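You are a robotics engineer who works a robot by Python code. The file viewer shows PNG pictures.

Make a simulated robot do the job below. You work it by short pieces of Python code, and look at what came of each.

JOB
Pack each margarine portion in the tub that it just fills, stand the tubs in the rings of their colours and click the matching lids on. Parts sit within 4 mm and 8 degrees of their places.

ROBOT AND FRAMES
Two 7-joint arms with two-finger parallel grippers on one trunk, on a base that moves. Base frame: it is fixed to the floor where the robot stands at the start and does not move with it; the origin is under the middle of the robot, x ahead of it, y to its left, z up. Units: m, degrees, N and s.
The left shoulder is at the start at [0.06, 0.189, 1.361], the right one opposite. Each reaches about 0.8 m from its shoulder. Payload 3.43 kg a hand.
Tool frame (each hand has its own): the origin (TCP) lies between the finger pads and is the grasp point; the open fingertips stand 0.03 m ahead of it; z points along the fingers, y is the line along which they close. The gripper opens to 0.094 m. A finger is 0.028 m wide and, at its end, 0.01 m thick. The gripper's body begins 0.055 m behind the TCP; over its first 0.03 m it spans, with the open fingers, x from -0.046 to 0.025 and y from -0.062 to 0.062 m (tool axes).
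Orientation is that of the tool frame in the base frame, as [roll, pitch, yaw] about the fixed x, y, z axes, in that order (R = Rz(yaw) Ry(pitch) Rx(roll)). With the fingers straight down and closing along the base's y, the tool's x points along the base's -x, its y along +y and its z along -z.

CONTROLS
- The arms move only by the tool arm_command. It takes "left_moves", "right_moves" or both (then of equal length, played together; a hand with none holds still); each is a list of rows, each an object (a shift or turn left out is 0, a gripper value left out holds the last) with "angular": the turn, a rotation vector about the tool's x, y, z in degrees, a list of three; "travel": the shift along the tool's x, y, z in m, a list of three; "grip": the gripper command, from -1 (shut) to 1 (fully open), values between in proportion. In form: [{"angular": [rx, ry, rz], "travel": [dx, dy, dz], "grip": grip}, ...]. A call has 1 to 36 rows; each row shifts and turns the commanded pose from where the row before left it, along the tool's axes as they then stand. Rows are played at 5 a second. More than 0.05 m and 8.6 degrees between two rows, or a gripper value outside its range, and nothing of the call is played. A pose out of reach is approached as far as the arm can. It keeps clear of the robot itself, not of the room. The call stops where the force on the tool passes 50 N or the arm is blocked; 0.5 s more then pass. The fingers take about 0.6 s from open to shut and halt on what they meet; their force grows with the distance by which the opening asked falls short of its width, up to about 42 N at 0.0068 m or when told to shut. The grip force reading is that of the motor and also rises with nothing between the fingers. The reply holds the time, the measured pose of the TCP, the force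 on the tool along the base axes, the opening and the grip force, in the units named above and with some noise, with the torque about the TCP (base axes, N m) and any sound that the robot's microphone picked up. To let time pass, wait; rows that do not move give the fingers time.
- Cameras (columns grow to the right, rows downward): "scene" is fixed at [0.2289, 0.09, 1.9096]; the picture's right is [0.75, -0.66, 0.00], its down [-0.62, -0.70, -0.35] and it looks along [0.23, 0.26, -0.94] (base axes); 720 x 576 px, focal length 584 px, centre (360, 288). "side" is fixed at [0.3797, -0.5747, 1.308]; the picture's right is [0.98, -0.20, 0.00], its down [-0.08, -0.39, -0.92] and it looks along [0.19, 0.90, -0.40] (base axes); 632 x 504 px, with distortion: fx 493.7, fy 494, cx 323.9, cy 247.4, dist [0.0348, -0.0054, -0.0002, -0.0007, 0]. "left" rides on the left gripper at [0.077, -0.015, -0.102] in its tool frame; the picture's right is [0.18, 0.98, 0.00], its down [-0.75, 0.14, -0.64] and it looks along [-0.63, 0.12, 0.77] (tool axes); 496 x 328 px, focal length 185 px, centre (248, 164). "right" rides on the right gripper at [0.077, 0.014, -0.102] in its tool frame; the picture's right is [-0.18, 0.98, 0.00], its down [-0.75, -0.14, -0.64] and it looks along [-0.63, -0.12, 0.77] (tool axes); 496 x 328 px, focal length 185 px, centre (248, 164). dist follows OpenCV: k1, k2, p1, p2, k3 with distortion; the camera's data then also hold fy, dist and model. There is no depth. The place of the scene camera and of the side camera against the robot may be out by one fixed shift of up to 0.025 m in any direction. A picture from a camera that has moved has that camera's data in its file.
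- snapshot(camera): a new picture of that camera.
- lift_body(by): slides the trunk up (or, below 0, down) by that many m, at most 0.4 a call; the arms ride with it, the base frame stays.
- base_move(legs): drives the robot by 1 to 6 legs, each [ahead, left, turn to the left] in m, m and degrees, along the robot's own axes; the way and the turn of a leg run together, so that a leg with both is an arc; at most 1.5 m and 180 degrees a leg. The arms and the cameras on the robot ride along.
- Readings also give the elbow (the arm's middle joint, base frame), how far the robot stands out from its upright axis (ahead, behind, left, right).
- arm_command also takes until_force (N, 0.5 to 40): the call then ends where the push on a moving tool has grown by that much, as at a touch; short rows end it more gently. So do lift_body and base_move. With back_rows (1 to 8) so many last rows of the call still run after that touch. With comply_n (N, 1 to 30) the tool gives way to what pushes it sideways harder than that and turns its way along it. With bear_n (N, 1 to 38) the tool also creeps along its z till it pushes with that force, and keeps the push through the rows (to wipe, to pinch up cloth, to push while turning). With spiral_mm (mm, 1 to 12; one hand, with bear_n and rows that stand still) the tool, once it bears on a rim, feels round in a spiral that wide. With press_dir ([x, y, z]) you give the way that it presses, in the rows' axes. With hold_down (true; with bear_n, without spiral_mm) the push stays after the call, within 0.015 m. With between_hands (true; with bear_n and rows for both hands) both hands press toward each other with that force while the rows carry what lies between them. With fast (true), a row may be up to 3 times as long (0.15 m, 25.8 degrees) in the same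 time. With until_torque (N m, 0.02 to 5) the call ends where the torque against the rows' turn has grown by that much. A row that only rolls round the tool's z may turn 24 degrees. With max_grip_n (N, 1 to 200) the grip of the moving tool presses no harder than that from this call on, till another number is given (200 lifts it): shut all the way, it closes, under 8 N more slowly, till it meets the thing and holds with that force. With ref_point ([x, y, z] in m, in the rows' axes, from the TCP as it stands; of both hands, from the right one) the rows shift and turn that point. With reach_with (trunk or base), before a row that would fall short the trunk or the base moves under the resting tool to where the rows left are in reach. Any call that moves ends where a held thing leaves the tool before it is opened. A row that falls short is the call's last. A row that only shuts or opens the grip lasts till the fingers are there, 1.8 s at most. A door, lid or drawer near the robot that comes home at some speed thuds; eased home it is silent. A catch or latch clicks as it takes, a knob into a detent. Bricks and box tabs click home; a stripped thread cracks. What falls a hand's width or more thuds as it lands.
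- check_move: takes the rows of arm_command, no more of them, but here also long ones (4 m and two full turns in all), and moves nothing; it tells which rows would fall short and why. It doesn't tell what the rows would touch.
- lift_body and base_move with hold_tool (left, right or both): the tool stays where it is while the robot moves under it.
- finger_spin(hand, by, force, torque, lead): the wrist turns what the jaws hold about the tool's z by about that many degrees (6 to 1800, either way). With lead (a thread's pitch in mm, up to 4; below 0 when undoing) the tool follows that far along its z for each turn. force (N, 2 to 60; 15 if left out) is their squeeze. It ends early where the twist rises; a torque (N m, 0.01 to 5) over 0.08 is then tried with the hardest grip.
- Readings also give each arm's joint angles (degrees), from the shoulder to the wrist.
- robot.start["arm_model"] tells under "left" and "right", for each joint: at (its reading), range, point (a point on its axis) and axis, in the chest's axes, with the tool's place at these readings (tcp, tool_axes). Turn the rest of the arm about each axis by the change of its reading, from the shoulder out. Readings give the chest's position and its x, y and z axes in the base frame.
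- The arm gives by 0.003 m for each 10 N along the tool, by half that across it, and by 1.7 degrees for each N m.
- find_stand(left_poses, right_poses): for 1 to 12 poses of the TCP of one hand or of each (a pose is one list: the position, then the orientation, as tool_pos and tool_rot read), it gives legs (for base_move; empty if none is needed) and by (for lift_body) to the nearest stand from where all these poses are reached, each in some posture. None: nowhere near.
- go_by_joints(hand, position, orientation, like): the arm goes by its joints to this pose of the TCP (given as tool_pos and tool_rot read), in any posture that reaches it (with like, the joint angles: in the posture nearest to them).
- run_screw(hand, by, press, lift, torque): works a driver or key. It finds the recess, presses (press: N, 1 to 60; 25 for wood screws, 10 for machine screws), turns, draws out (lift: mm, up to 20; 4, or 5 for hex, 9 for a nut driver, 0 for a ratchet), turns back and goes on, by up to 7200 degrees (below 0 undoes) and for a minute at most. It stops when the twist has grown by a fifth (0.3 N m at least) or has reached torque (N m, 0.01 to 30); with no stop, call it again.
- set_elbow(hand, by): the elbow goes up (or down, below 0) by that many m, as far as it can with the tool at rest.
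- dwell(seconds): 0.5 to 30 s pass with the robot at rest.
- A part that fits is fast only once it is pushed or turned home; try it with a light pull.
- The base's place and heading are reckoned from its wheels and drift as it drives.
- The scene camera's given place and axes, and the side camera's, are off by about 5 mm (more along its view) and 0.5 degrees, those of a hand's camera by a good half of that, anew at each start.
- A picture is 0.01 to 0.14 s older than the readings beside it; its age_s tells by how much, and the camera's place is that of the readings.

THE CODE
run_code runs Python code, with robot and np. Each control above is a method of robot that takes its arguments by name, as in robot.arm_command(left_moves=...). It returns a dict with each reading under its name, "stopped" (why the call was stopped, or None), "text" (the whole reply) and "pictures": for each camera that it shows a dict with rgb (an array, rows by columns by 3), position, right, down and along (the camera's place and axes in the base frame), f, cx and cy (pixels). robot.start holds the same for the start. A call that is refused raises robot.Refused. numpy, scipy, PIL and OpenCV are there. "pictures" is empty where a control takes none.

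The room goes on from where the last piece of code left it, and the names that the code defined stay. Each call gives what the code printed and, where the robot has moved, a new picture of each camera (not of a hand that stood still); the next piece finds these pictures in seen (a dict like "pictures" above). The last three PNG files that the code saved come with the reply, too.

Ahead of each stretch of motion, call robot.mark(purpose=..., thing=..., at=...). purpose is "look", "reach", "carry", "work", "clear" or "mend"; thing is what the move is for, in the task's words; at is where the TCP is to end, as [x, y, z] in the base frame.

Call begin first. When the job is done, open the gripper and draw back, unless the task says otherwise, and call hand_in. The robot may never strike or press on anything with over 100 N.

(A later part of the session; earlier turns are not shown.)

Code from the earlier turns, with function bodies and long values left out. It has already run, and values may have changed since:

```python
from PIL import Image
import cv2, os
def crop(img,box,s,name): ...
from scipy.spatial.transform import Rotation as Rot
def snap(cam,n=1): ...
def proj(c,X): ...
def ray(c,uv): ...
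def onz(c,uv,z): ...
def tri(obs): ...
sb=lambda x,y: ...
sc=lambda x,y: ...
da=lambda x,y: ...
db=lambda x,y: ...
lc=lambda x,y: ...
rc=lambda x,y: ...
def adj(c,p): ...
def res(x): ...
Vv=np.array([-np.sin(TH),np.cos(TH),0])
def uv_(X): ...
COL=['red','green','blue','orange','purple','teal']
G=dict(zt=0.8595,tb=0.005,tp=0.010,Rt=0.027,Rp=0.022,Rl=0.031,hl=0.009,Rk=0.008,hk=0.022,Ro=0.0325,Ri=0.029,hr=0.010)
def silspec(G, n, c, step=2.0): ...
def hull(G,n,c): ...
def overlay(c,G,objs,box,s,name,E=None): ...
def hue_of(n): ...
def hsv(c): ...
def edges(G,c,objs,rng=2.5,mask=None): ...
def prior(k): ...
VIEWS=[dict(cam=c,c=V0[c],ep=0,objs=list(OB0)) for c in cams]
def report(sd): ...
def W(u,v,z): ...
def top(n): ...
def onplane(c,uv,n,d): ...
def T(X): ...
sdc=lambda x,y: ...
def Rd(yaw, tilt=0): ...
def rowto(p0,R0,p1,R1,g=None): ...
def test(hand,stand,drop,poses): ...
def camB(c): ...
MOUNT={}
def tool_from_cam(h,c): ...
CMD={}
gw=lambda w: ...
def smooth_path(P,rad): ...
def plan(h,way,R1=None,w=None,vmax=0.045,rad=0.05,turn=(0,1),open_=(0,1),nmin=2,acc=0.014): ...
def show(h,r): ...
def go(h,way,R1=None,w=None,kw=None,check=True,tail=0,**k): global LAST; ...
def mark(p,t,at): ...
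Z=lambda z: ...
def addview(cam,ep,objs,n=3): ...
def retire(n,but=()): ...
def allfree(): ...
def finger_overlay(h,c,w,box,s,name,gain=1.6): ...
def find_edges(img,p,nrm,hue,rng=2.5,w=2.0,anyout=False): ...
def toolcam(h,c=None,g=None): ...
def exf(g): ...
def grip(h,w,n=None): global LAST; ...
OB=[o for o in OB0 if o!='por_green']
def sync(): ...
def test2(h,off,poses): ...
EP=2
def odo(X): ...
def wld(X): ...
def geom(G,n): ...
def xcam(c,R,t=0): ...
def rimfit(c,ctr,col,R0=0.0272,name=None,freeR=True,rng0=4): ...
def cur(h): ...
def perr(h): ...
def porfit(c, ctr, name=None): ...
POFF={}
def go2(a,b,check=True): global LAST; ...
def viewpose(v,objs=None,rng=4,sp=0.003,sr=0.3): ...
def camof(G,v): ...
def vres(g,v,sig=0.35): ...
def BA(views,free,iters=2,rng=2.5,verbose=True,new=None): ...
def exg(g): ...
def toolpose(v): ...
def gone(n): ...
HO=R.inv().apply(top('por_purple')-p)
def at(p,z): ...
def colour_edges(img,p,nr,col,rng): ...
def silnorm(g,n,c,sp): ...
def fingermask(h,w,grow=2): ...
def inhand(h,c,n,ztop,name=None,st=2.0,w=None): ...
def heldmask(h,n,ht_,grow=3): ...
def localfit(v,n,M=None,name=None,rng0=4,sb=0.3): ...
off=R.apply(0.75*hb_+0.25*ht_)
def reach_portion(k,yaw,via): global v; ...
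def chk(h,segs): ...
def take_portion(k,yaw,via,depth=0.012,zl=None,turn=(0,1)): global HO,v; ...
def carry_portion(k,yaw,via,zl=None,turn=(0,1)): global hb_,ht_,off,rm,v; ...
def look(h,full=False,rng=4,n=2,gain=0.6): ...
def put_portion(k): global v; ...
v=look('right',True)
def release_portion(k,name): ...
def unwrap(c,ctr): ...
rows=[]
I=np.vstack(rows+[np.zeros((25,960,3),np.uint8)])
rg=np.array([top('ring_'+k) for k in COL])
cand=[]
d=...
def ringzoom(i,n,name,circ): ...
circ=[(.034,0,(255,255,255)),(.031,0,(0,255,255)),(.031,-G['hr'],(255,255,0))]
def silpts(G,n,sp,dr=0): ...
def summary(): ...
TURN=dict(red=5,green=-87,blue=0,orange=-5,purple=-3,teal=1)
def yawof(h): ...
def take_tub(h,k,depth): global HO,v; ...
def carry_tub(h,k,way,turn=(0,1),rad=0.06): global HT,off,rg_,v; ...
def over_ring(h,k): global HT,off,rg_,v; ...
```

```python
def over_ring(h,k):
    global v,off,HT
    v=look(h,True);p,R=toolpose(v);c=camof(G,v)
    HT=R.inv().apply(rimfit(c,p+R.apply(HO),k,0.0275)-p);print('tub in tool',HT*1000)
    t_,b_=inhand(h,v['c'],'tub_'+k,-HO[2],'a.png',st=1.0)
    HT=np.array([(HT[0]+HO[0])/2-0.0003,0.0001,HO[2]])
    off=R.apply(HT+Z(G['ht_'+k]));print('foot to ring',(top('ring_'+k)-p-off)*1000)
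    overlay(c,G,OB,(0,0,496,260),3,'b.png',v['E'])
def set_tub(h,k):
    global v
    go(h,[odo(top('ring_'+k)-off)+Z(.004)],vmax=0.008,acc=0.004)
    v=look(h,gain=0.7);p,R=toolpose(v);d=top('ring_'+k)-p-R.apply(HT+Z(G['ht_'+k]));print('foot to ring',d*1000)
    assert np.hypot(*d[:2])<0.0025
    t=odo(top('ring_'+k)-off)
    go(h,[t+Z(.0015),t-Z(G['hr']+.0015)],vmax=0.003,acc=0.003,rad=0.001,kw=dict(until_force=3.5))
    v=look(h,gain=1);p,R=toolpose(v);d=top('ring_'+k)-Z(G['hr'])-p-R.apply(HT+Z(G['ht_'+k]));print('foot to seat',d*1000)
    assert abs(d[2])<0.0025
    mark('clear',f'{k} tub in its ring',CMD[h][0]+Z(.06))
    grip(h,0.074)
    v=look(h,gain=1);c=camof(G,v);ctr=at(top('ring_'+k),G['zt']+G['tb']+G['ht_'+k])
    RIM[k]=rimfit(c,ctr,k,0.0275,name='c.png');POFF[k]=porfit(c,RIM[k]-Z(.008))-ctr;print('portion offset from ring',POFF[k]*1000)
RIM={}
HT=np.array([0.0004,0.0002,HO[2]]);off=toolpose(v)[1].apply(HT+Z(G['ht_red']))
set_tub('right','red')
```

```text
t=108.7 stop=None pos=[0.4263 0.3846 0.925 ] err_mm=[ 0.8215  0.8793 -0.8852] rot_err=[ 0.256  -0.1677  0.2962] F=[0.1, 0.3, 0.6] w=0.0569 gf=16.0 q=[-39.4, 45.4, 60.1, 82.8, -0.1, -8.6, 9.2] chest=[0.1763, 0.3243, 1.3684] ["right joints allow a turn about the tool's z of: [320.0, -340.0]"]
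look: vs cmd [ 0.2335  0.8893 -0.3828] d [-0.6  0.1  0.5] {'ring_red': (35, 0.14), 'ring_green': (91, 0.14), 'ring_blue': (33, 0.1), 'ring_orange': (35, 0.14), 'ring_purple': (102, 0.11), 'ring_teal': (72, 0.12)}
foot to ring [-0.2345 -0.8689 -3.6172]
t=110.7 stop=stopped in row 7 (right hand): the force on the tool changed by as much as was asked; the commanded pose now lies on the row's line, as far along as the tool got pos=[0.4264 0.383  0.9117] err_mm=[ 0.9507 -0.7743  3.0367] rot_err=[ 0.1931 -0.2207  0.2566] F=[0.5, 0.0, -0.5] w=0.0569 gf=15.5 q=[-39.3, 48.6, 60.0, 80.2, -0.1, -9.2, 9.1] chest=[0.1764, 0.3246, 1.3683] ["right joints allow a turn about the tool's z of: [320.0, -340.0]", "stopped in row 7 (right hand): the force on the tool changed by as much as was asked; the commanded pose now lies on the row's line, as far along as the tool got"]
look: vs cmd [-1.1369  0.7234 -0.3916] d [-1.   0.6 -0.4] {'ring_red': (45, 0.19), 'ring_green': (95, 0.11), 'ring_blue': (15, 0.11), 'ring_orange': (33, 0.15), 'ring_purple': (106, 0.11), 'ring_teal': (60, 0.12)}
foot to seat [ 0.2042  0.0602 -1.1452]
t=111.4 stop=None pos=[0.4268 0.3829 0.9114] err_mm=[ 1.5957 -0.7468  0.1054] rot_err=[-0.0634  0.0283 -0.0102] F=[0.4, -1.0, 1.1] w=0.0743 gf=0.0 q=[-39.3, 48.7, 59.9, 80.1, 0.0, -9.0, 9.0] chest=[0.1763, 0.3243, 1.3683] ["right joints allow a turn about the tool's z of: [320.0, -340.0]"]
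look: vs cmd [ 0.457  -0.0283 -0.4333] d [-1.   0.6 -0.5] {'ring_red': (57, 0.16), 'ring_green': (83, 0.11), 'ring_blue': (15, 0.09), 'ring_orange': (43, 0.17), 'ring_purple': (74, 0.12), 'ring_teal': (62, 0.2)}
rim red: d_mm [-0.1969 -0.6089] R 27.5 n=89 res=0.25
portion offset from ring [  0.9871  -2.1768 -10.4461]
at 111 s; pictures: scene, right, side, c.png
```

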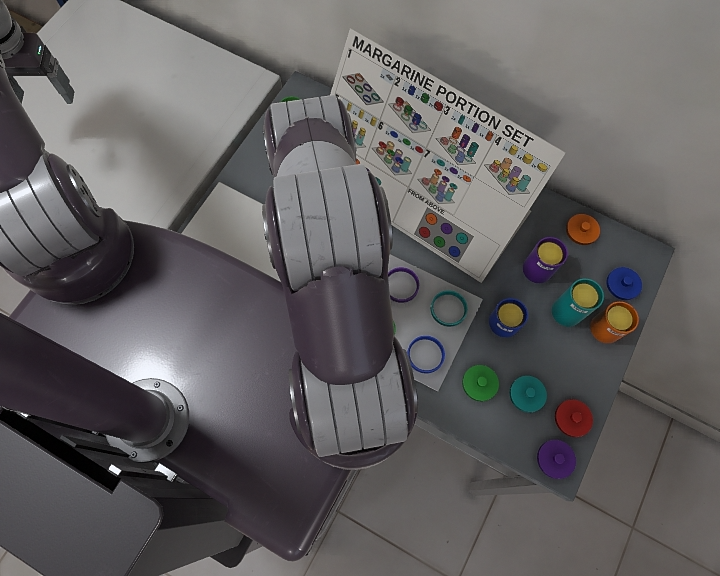

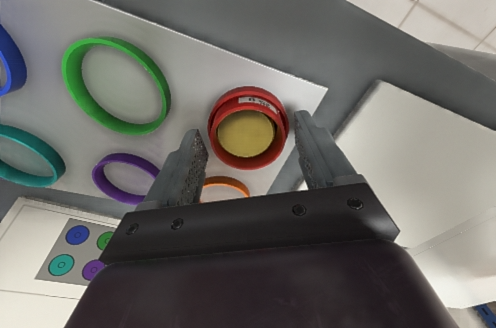

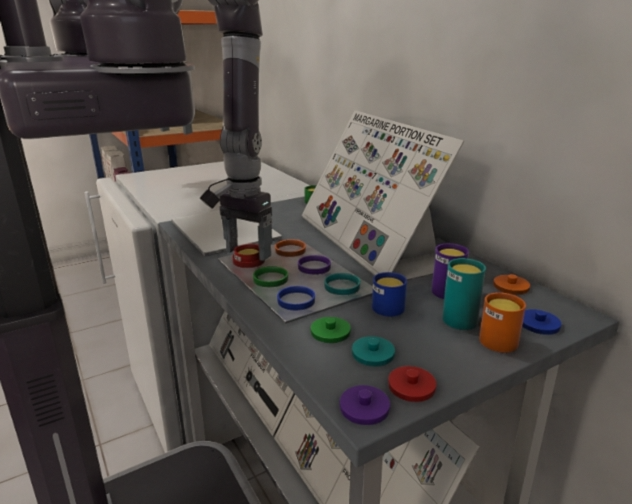

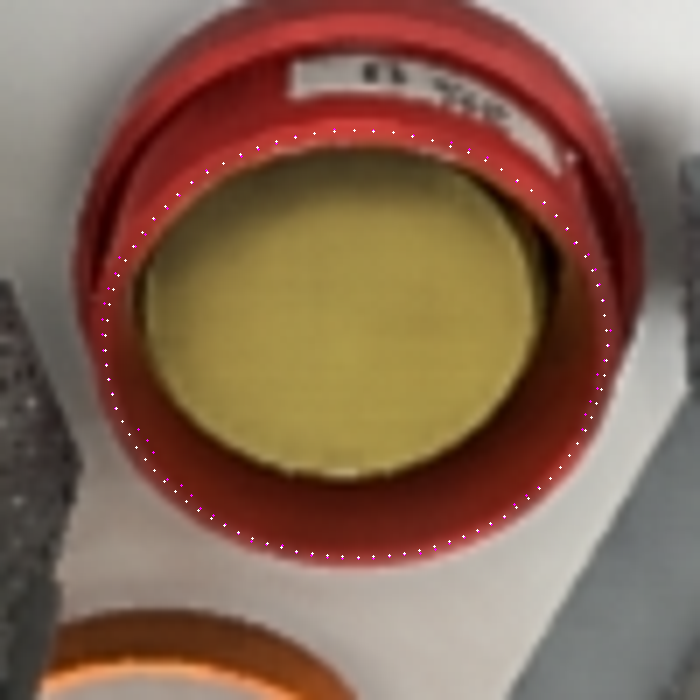

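```python
def settle(k):
    n='tubr_'+k;G[n+'_x'],G[n+'_y']=RIM[k][:2];OB.append(n)
settle('red')
tg=odo(top('tub_green'));tt=odo(top('tub_teal'))
mark('reach','green tub',tg+Z(.010))
go2((([tg+Z(.13)+Vv*.02,tg+Z(.055)],Rd(48)),dict(vmax=.035)),(([at(CMD['right'][0],1.0),odo(W(.64,-.08,1.05)),tt+Z(.095),tt+Z(.055)],Rd(68)),dict(rad=.06)))
v=look('left',True);c=camof(G,v);rm=rimfit(c,top('tub_green'),'green',0.0275,name='a.png');print('portion offset uv',T(porfit(c,rm-Z(.008))-rm)*1000)
print((rm-toolpose(v)[0])*1000)
ctr=top('tub_green');rows=[]
for v_ in [VIEWS[0],v,VIEWS[12]]:
    rows.append(unwrap(xcam(camof(G,v_),Rot.from_euler('z',-90,degrees=True),ctr-Rot.from_euler('z',-90,degrees=True).apply(ctr)),ctr))
def strip(rows,name):
    I=np.vstack(rows+[np.zeros((25,960,3),np.uint8)])
    for a in range(70,300,10):
        x=(a-60)*4;I[::4,x]=(255,255,0) if a==180 else (150,150,150);cv2.putText(I,str(a),(x-14,len(I)-6),0,.4,(255,255,255))
    Image.fromarray(I).save(name)
strip(rows,'b.png')
```

```text
t=115.8 stop=None pos=[0.6347 0.757  0.9552] err_mm=[-0.7556  0.1168 -1.7308] rot_err=[0.3544 0.0942 0.252 ] F=[0.4, 0.6, -0.1] w=0.08 gf=0.0 q=[6.9, 81.7, 16.7, 37.5, -0.4, 43.9, 21.5] chest=[0.1804, 0.3224, 1.3679] ["left joints allow a turn about the tool's z of: [190.0, -150.0]", "right joints allow a turn about the tool's z of: [250.0, -90.0]"]
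t=115.8 stop=None pos=[0.7584 0.0831 1.017 ] err_mm=[-1.0731 -1.0013 -0.5997] rot_err=[-0.0687  0.1909 -0.212 ] F=[0.1, -0.1, 0.2] w=0.0743 gf=0.1 q=[30.1, 56.6, 28.4, 63.1, -0.1, 32.0, -77.7] chest=[0.1804, 0.3224, 1.3679] ["left joints allow a turn about the tool's z of: [190.0, -150.0]", "right joints allow a turn about the tool's z of: [250.0, -90.0]"]
look: vs cmd [-0.6839  0.8191 -1.2164] d [0.1 0.6 0.4] {'tub_green': (36, 0.45)}
rim green: d_mm [0.2645 0.451 ] R 27.6 n=69 res=0.03
portion offset uv [-0.5669 -2.7545 -8.1225]
[  0.7915  -0.7855 -53.8012]
at 116 s; pictures: scene, right, left, side, a.png, b.png
```

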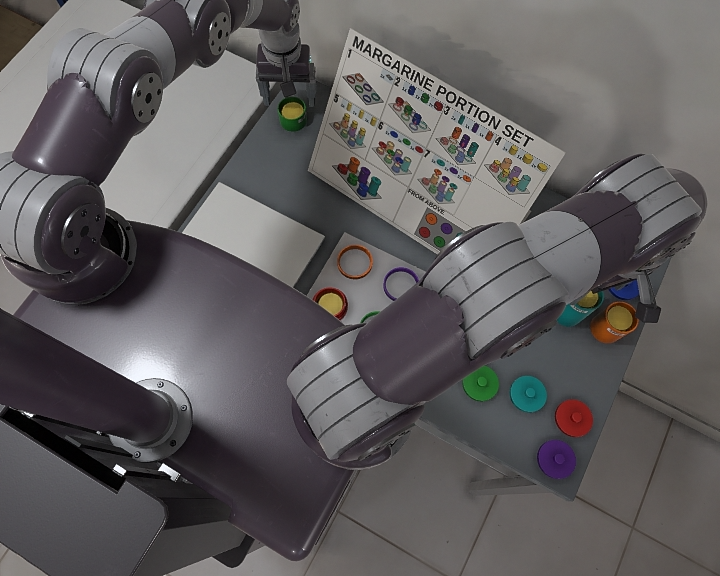

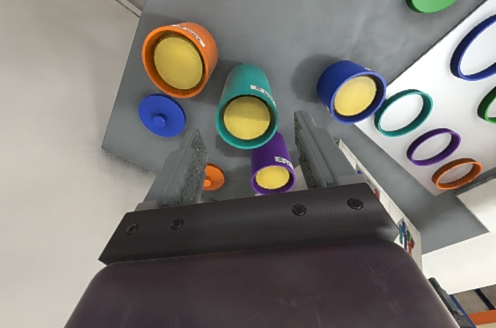

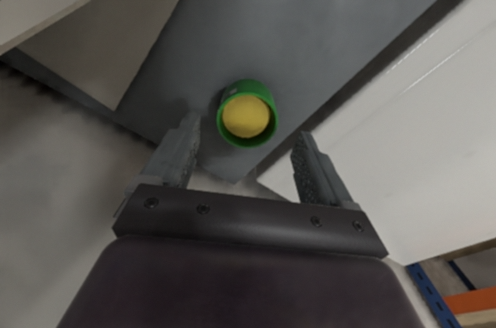

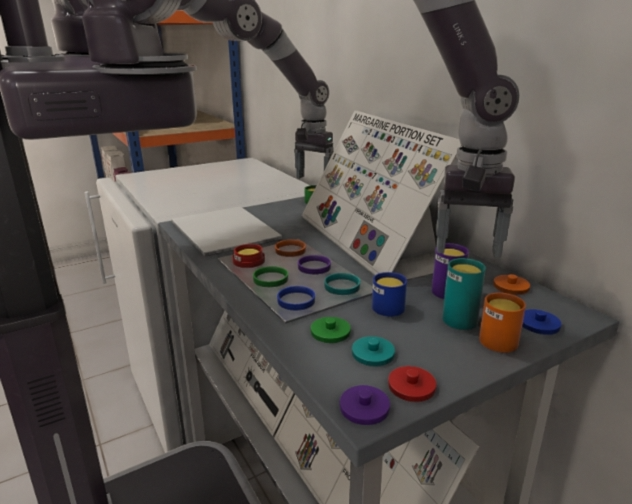

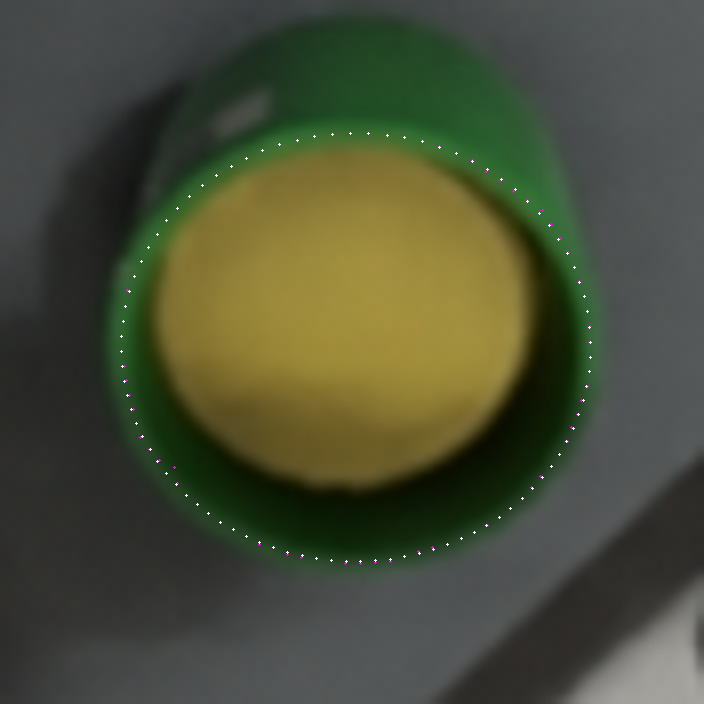

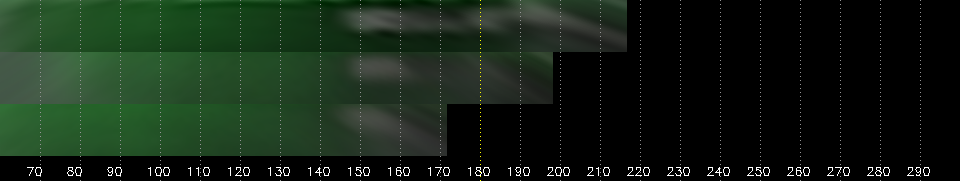

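```python
tr=odo(top('ring_green'))
way=[at(tg,0.98),odo(W(.66,.48,0.99)),odo(W(.58,.28,0.99))]
res_=chk('left',[([tg+Z(.012)],None,{}),(way+[at(tr,.99),at(tr,.95)],Rd(48-87),dict(rad=.06,turn=(.2,.9))),([at(tr,.918)],None,{})]);print(res_)
assert 'every' in res_[1]
def take_tub(h,k,depth,w=None):
    global HO,v
    tg=odo(top('tub_'+k))
    go(h,[tg+Z(.030-depth)],w=w,vmax=0.018,acc=0.007)
    v=look(h);p,R=toolpose(v);rm=rimfit(camof(G,v),top('tub_'+k),k,0.0275);HO=R.inv().apply(rm-p);print('tub in tool',HO*1000)
    assert np.abs(HO[:2]).max()<0.004
    grip(h,0,7.5);gone('tub_'+k);assert 0.054<LAST[h+'_width']<0.061
def carry_tub(h,k,way,turn=(0,1),rad=0.06):
    tt=odo(top('ring_'+k));L=HO[2]+G['ht_'+k];ze=tt[2]+L+0.022
    mark('carry',f'{k} tub to the {k} ring',tt+Z(L-G['hr']))
    go(h,way+[at(tt,max(ze+.02,way[-1][2])),at(tt,ze)],Rd(yawof(h)+TURN[k]),rad=rad,tail=1,turn=turn,kw=dict(max_grip_n=16),vmax=.04,acc=.011)
    over_ring(h,k)
    p,R=toolpose(v);c=camof(G,v);rm=p+R.apply(HT);print('portion in tub',(porfit(c,rm-Z(.008))-rm)*1000)
take_tub('left','green',0.018,0.072)
carry_tub('left','green',way,turn=(.2,.9))
```

```text
(24, 'every row is in reach')
t=117.3 stop=None pos=[0.6343 0.7565 0.9124] err_mm=[-0.9748  0.0302 -1.4641] rot_err=[0.4025 0.1049 0.1283] F=[1.2, 0.3, -0.2] w=0.0711 gf=0.2 q=[6.8, 93.7, 11.1, 29.4, -0.4, 45.7, 21.6] chest=[0.1805, 0.3223, 1.3678] ["left joints allow a turn about the tool's z of: [190.0, -150.0]"]
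look: vs cmd [-0.6901  0.0987 -0.9563] d [0.2 0.  0.5] {'tub_green': (23, 0.25)}
rim green: d_mm [-0.0604  0.1452] R 27.6 n=45 res=0.17
tub in tool [-0.404  -0.5029 11.0429]
t=118.7 stop=None pos=[0.6353 0.7565 0.9122] err_mm=[ 0.4024 -0.0368 -1.0772] rot_err=[0.1648 0.1127 0.1481] F=[-0.3, -0.8, 0.5] w=0.0574 gf=10.1 q=[6.9, 94.0, 10.7, 29.1, -0.1, 46.1, 21.2] chest=[0.1803, 0.3222, 1.3679] ["left joints allow a turn about the tool's z of: [190.0, -150.0]"]
t=123.3 stop=None pos=[0.4612 0.2893 0.9513] err_mm=[-0.3227 -1.12    0.2535] rot_err=[-0.0732 -0.0987 -0.0369] F=[0.7, 0.0, -2.1] w=0.0572 gf=15.7 q=[-58.0, 49.0, 46.7, 71.2, 0.0, 12.9, -1.2] chest=[0.178, 0.319, 1.3583] ["left joints allow a turn about the tool's z of: [170.0, -170.0]"]
look: vs cmd [-0.467  -0.5727  0.1702] d [-0.2  0.6 -0.1] {'lid_purple': (22, 0.09), 'ring_red': (18, 0.14), 'ring_green': (18, 1.35), 'ring_blue': (23, 0.09), 'ring_orange': (119, 0.17), 'ring_purple': (33, 0.19), 'ring_teal': (46, 0.18), 'tubr_red': (13, 0.05)}
rim green: d_mm [-0.6396  0.4208] R 27.4 n=41 res=0.25
tub in tool [ 0.3577 -0.5806 11.0409]
in hand tub_green: top [  0.324   -0.4125 -11.0429] tilt 0.1 bottom x 0.4 bias -0.06 n=58 res=0.19
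foot to ring [ -0.0274   0.6785 -21.8874]
portion in tub [  0.3698   1.026  -10.4097]
at 123 s; pictures: scene, left, side, a.png, b.png
```

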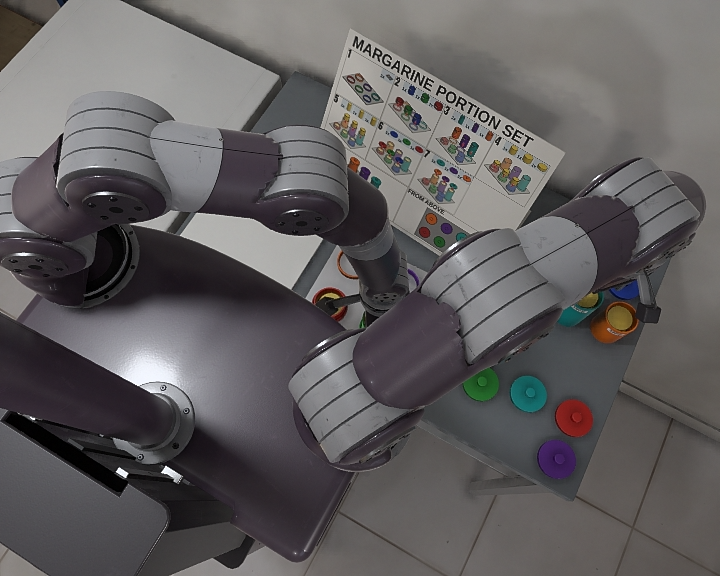

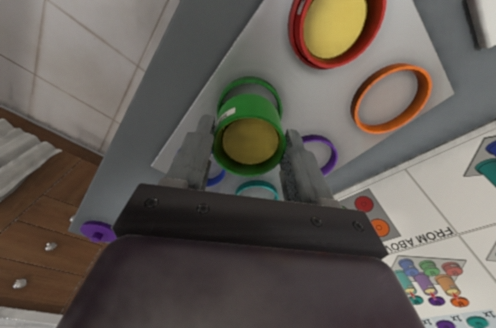

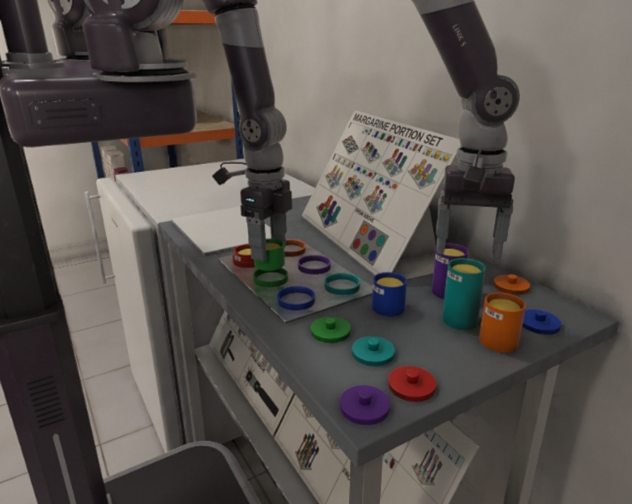

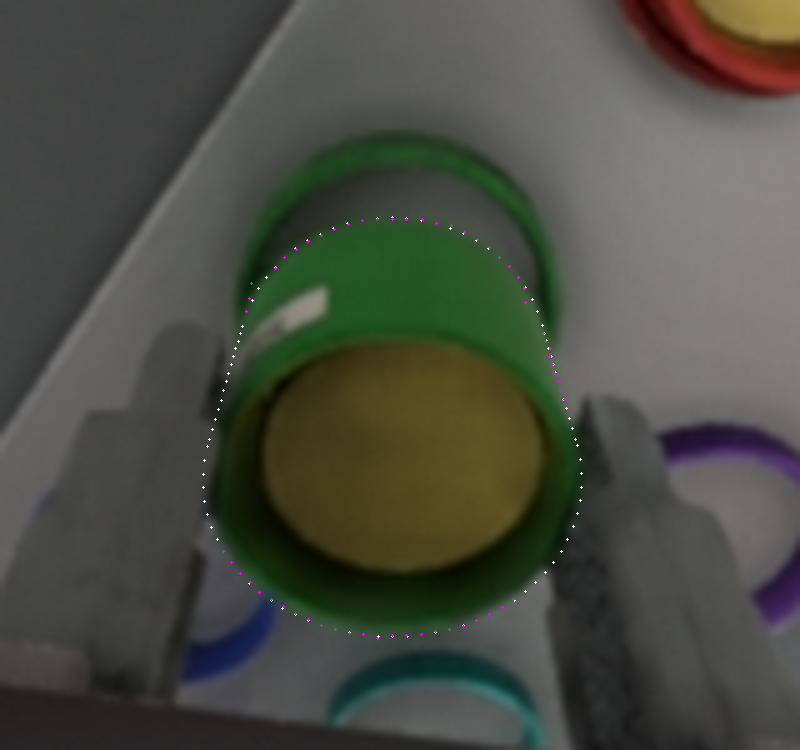

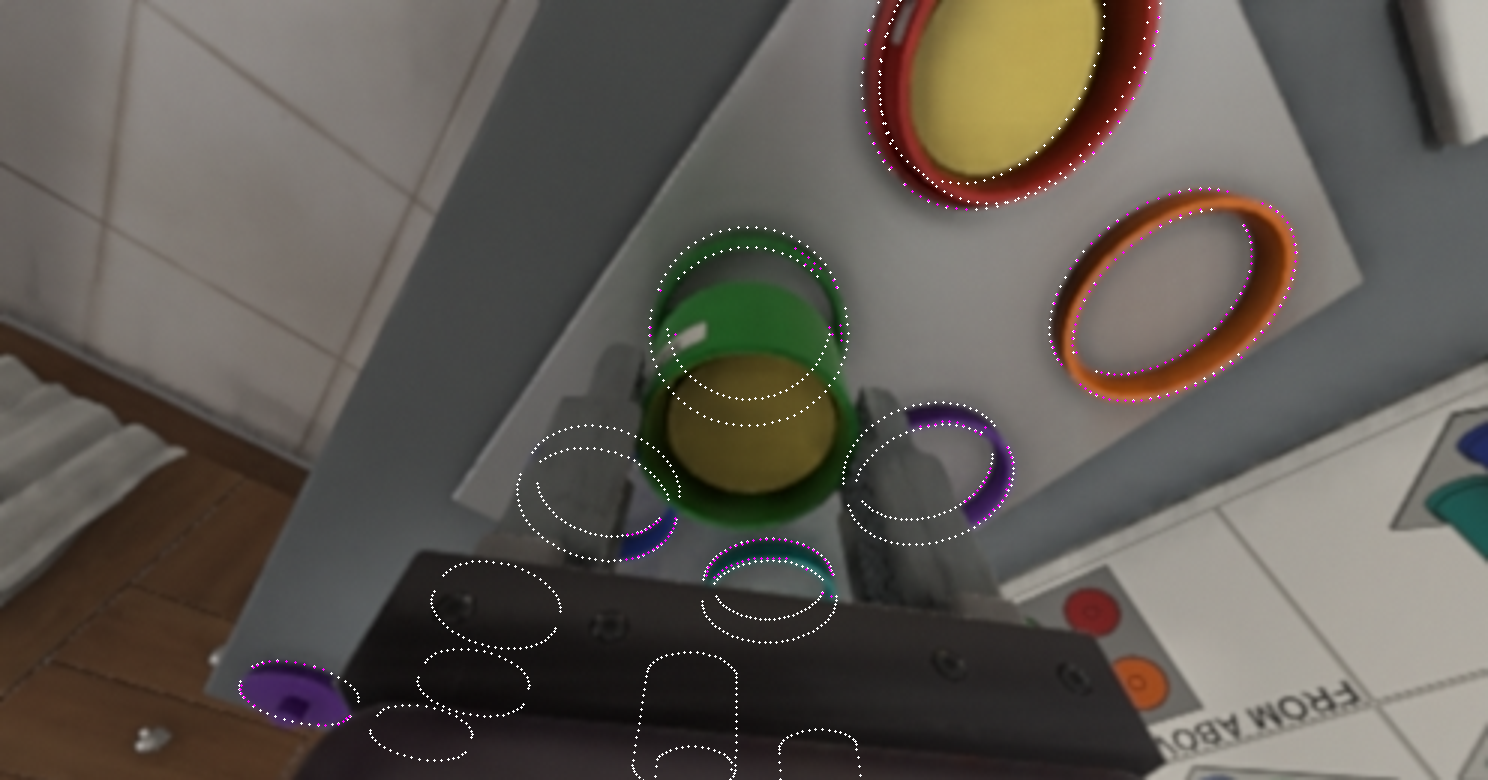

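```python
HT[1]=-0.0003;off=toolpose(v)[1].apply(HT+Z(G['ht_green']))
set_tub('left','green');settle('green')
mark('clear','green tub in its ring',W(.64,.62,1.06))
go('left',[at(CMD['left'][0],1.0),odo(W(.60,.3,1.03)),W(.64,.62,1.06)],Rd(35),turn=(.1,1))
v=look('right',True)
overlay(camof(G,v),G,OB,(0,0,496,260),3,'b.png',v['E'])
```

```text
t=124.3 stop=None pos=[0.4607 0.2906 0.9326] err_mm=[-0.5905 -0.2418 -0.6724] rot_err=[-0.0372 -0.0825 -0.0116] F=[0.2, -0.3, -0.5] w=0.0572 gf=16.2 q=[-57.9, 52.7, 46.4, 68.7, 0.0, 12.1, -1.2] chest=[0.1782, 0.319, 1.3583] ["left joints allow a turn about the tool's z of: [170.0, -170.0]"]
look: vs cmd [-0.2758 -0.0283 -0.6883] d [ 0.3  0.3 -0.1] {'lid_purple': (21, 0.07), 'ring_red': (18, 0.09), 'ring_green': (13, 1.33), 'ring_blue': (25, 0.13), 'ring_orange': (121, 0.18), 'ring_purple': (31, 0.12), 'ring_teal': (22, 0.09), 'tubr_red': (17, 0.07)}
foot to ring [ 0.287   0.0059 -3.3114]
t=126.3 stop=stopped in row 7 (left hand): the force on the tool changed by as much as was asked; the commanded pose now lies on the row's line, as far along as the tool got pos=[0.4614 0.2908 0.9181] err_mm=[ 0.1179 -0.0119  2.1942] rot_err=[-0.0191 -0.088  -0.0136] F=[-0.4, 0.1, -1.6] w=0.0572 gf=15.5 q=[-57.8, 55.7, 45.9, 66.5, -0.1, 11.7, -1.2] chest=[0.1781, 0.3189, 1.3583] ["left joints allow a turn about the tool's z of: [170.0, -170.0]", "stopped in row 7 (left hand): the force on the tool changed by as much as was asked; the commanded pose now lies on the row's line, as far along as the tool got"]
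look: vs cmd [0.0625 0.2269 0.6069] d [-0.   0.3  0.5] {'lid_purple': (18, 0.08), 'ring_red': (18, 0.09), 'ring_green': (7, 0.32), 'ring_blue': (14, 0.17), 'ring_orange': (114, 0.18), 'ring_purple': (26, 0.13), 'tubr_red': (18, 0.06)}
foot to seat [-0.1966 -0.2599 -1.3007]
t=126.9 stop=None pos=[0.461  0.2915 0.9185] err_mm=[-0.4966  0.4351 -0.2154] rot_err=[-0.0203  0.1005 -0.0842] F=[-0.6, -0.1, 0.3] w=0.0739 gf=0.0 q=[-57.9, 55.7, 45.8, 66.4, 0.0, 11.9, -1.1] chest=[0.1781, 0.3189, 1.3583] ["left joints allow a turn about the tool's z of: [170.0, -170.0]"]
look: vs cmd [-0.1204 -0.7159  0.1484] d [ 0.2 -1.2  0.3] {'lid_purple': (18, 0.09), 'ring_red': (12, 0.08), 'ring_green': (9, 0.98), 'ring_blue': (19, 0.31), 'ring_orange': (117, 0.19), 'ring_purple': (25, 0.21), 'tubr_red': (18, 0.06)}
rim green: d_mm [-0.0083  0.1457] R 27.6 n=60 res=0.25
portion offset from ring [ 0.8799  1.6227 -9.4042]
t=131.2 stop=None pos=[0.3908 0.8026 1.0604] err_mm=[1.4683 1.1392 0.3652] rot_err=[ 0.1447  0.3932 -0.2568] F=[-0.4, -0.3, -0.2] w=0.0739 gf=0.1 q=[31.6, 29.0, 44.0, 88.2, -1.0, 18.9, -16.0] chest=[0.1784, 0.3221, 1.3579] ["left joints allow a turn about the tool's z of: [150.0, -180.0]"]
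look: vs cmd [-1.5861 -0.0864 -0.4571] d [-0.1 -0.4  0.2] {'tub_blue': (67, 0.14), 'tub_orange': (79, 0.16), 'tub_purple': (38, 0.51), 'tub_teal': (46, 0.1), 'lid_blue': (46, 0.11), 'lid_orange': (25, 0.07), 'ring_green': (7, 0.08), 'ring_blue': (27, 0.07), 'ring_orange': (55, 0.13), 'ring_purple': (51, 0.07), 'ring_teal': (63, 0.29)}
at 131 s; pictures: scene, left, side, c.png, b.png
```

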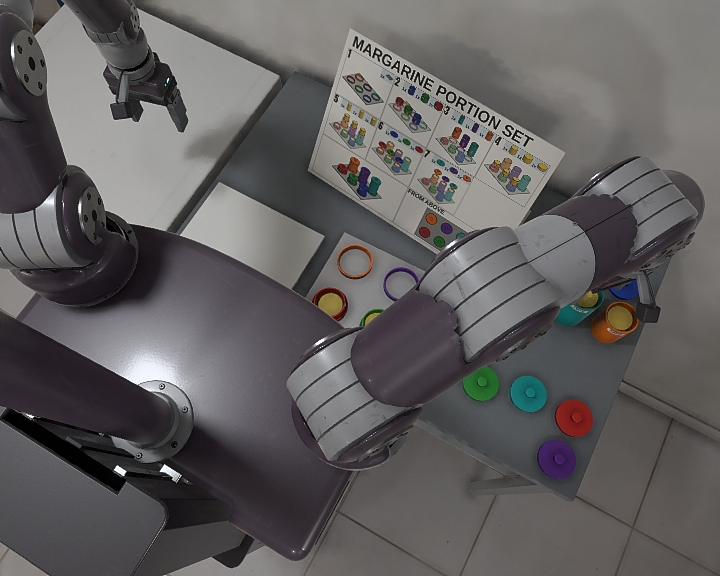

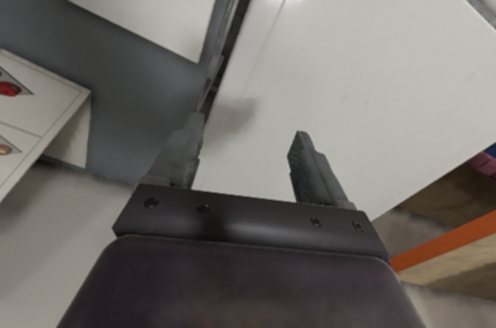

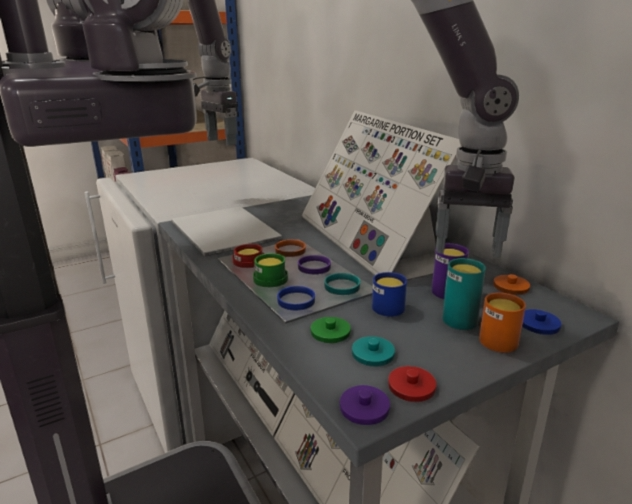

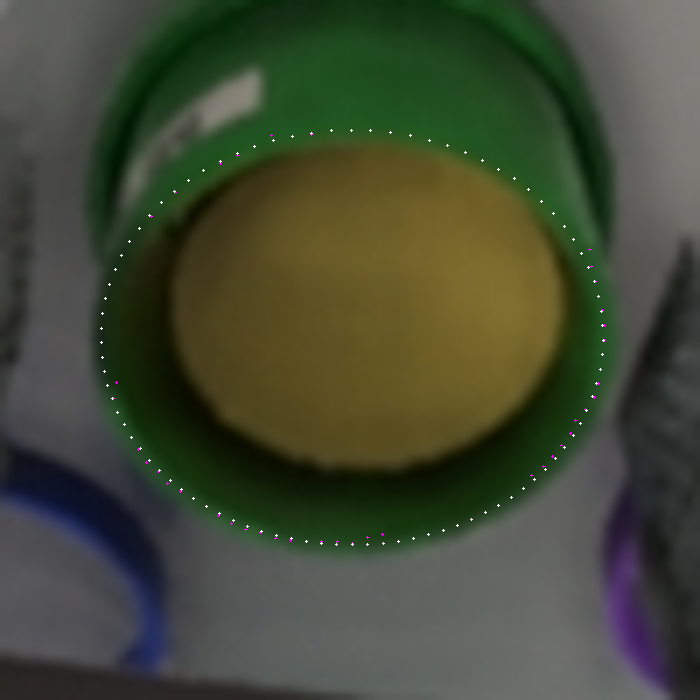

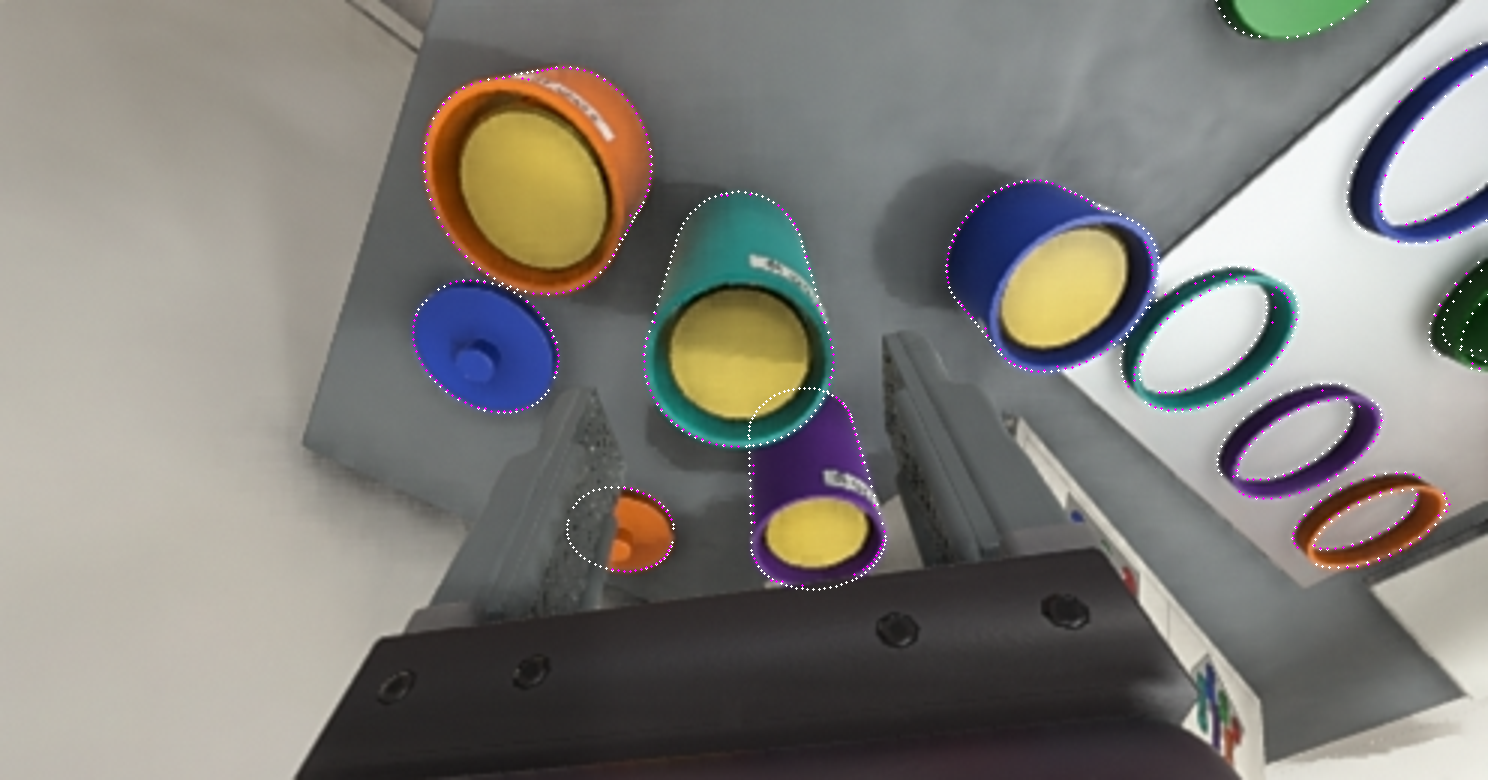

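```python
def take_tub(h,k,depth,w=None):
    global HO,v,LAST
    tg=odo(top('tub_'+k))-[0.0005,0,0]
    go(h,[tg+Z(.030-depth)],w=w,vmax=0.018,acc=0.007)
    v=look(h);p,R=toolpose(v);rm=rimfit(camof(G,v),top('tub_'+k),k,0.0275);HO=R.inv().apply(rm-p);print('tub in tool',HO*1000)
    assert np.abs(HO[:2]).max()<0.004 and any(e['n']=='tub_'+k for e in v['E'])
    LAST=robot.arm_command(**{h+'_moves':[dict(grip=gw(q)) for q in(.061,.057,0)]},max_grip_n=14);CMD[h][2]=0;show(h,LAST)
    gone('tub_'+k);assert 0.054<LAST[h+'_width']<0.061
mark('reach','teal tub',odo(top('tub_teal'))+Z(.008))
take_tub('right','teal',0.022)
carry_tub('right','teal',[at(CMD['right'][0],1.06)],rad=.05)
```

```text
t=132.7 stop=None pos=[0.7576 0.0837 0.9713] err_mm=[-1.187  -0.511   0.5274] rot_err=[-0.0818  0.1894 -0.1646] F=[0.2, 0.5, 0.9] w=0.0743 gf=0.1 q=[30.1, 63.6, 27.5, 58.4, -0.1, 30.7, -77.7] chest=[0.1783, 0.3221, 1.3579] ["right joints allow a turn about the tool's z of: [250.0, -90.0]"]
look: vs cmd [-0.8103 -0.5578  0.1441] d [ 0.5 -0.3 -0.5] {'tub_blue': (65, 0.12), 'tub_orange': (73, 0.11), 'tub_purple': (12, 0.85), 'tub_teal': (36, 0.19), 'lid_green': (5, 0.09), 'lid_blue': (45, 0.07), 'lid_orange': (10, 0.16), 'ring_orange': (41, 0.13), 'ring_purple': (60, 0.1), 'ring_teal': (58, 0.14)}
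rim teal: d_mm [-0.5071 -0.4001] R 27.7 n=85 res=0.25
tub in tool [-0.4575 -0.7215  8.1405]
t=134.6 stop=None pos=[0.7585 0.0836 0.9709] err_mm=[ 0.199  -0.2257  0.1208] rot_err=[-0.1317  0.4105 -0.2467] F=[0.6, 0.0, 0.1] w=0.0557 gf=11.9 q=[30.0, 63.6, 27.4, 58.3, -0.3, 30.9, -77.4] chest=[0.1785, 0.3221, 1.3579] ["right joints allow a turn about the tool's z of: [250.0, -90.0]"]
t=138.0 stop=None pos=[0.5916 0.2337 1.0085] err_mm=[ 0.7224  0.1698 -0.5765] rot_err=[-0.1749  0.3038 -0.2732] F=[0.3, 0.1, -1.3] w=0.0558 gf=15.9 q=[6.9, 32.7, 48.9, 94.1, -1.2, 4.6, -54.3] chest=[0.1778, 0.3216, 1.3592] ["right joints allow a turn about the tool's z of: [360.0, -280.0]"]
look: vs cmd [0.951  0.2037 0.0851] d [0.1 0.  0.6] {'tub_blue': (67, 0.1), 'tub_purple': (51, 0.14), 'lid_blue': (11, 0.23), 'lid_orange': (10, 0.16), 'ring_red': (20, 0.1), 'ring_blue': (40, 2.1), 'ring_orange': (62, 0.23), 'ring_purple': (12, 0.56), 'ring_teal': (30, 0.39), 'tubr_red': (20, 0.55), 'tubr_green': (6, 0.12)}
rim teal: d_mm [-1.5287  0.1467] R 27.8 n=65 res=0.47
tub in tool [-0.0348  0.7549  8.1472]
in hand tub_teal: top [ 0.2703  0.0065 -8.1411] tilt 0.8 bottom x 1.7 bias 0.27 n=70 res=0.23
foot to ring [ -0.5952  -0.4949 -21.9988]
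portion in tub [  0.1644   1.4775 -10.5673]
at 138 s; pictures: scene, right, side, a.png, b.png
```

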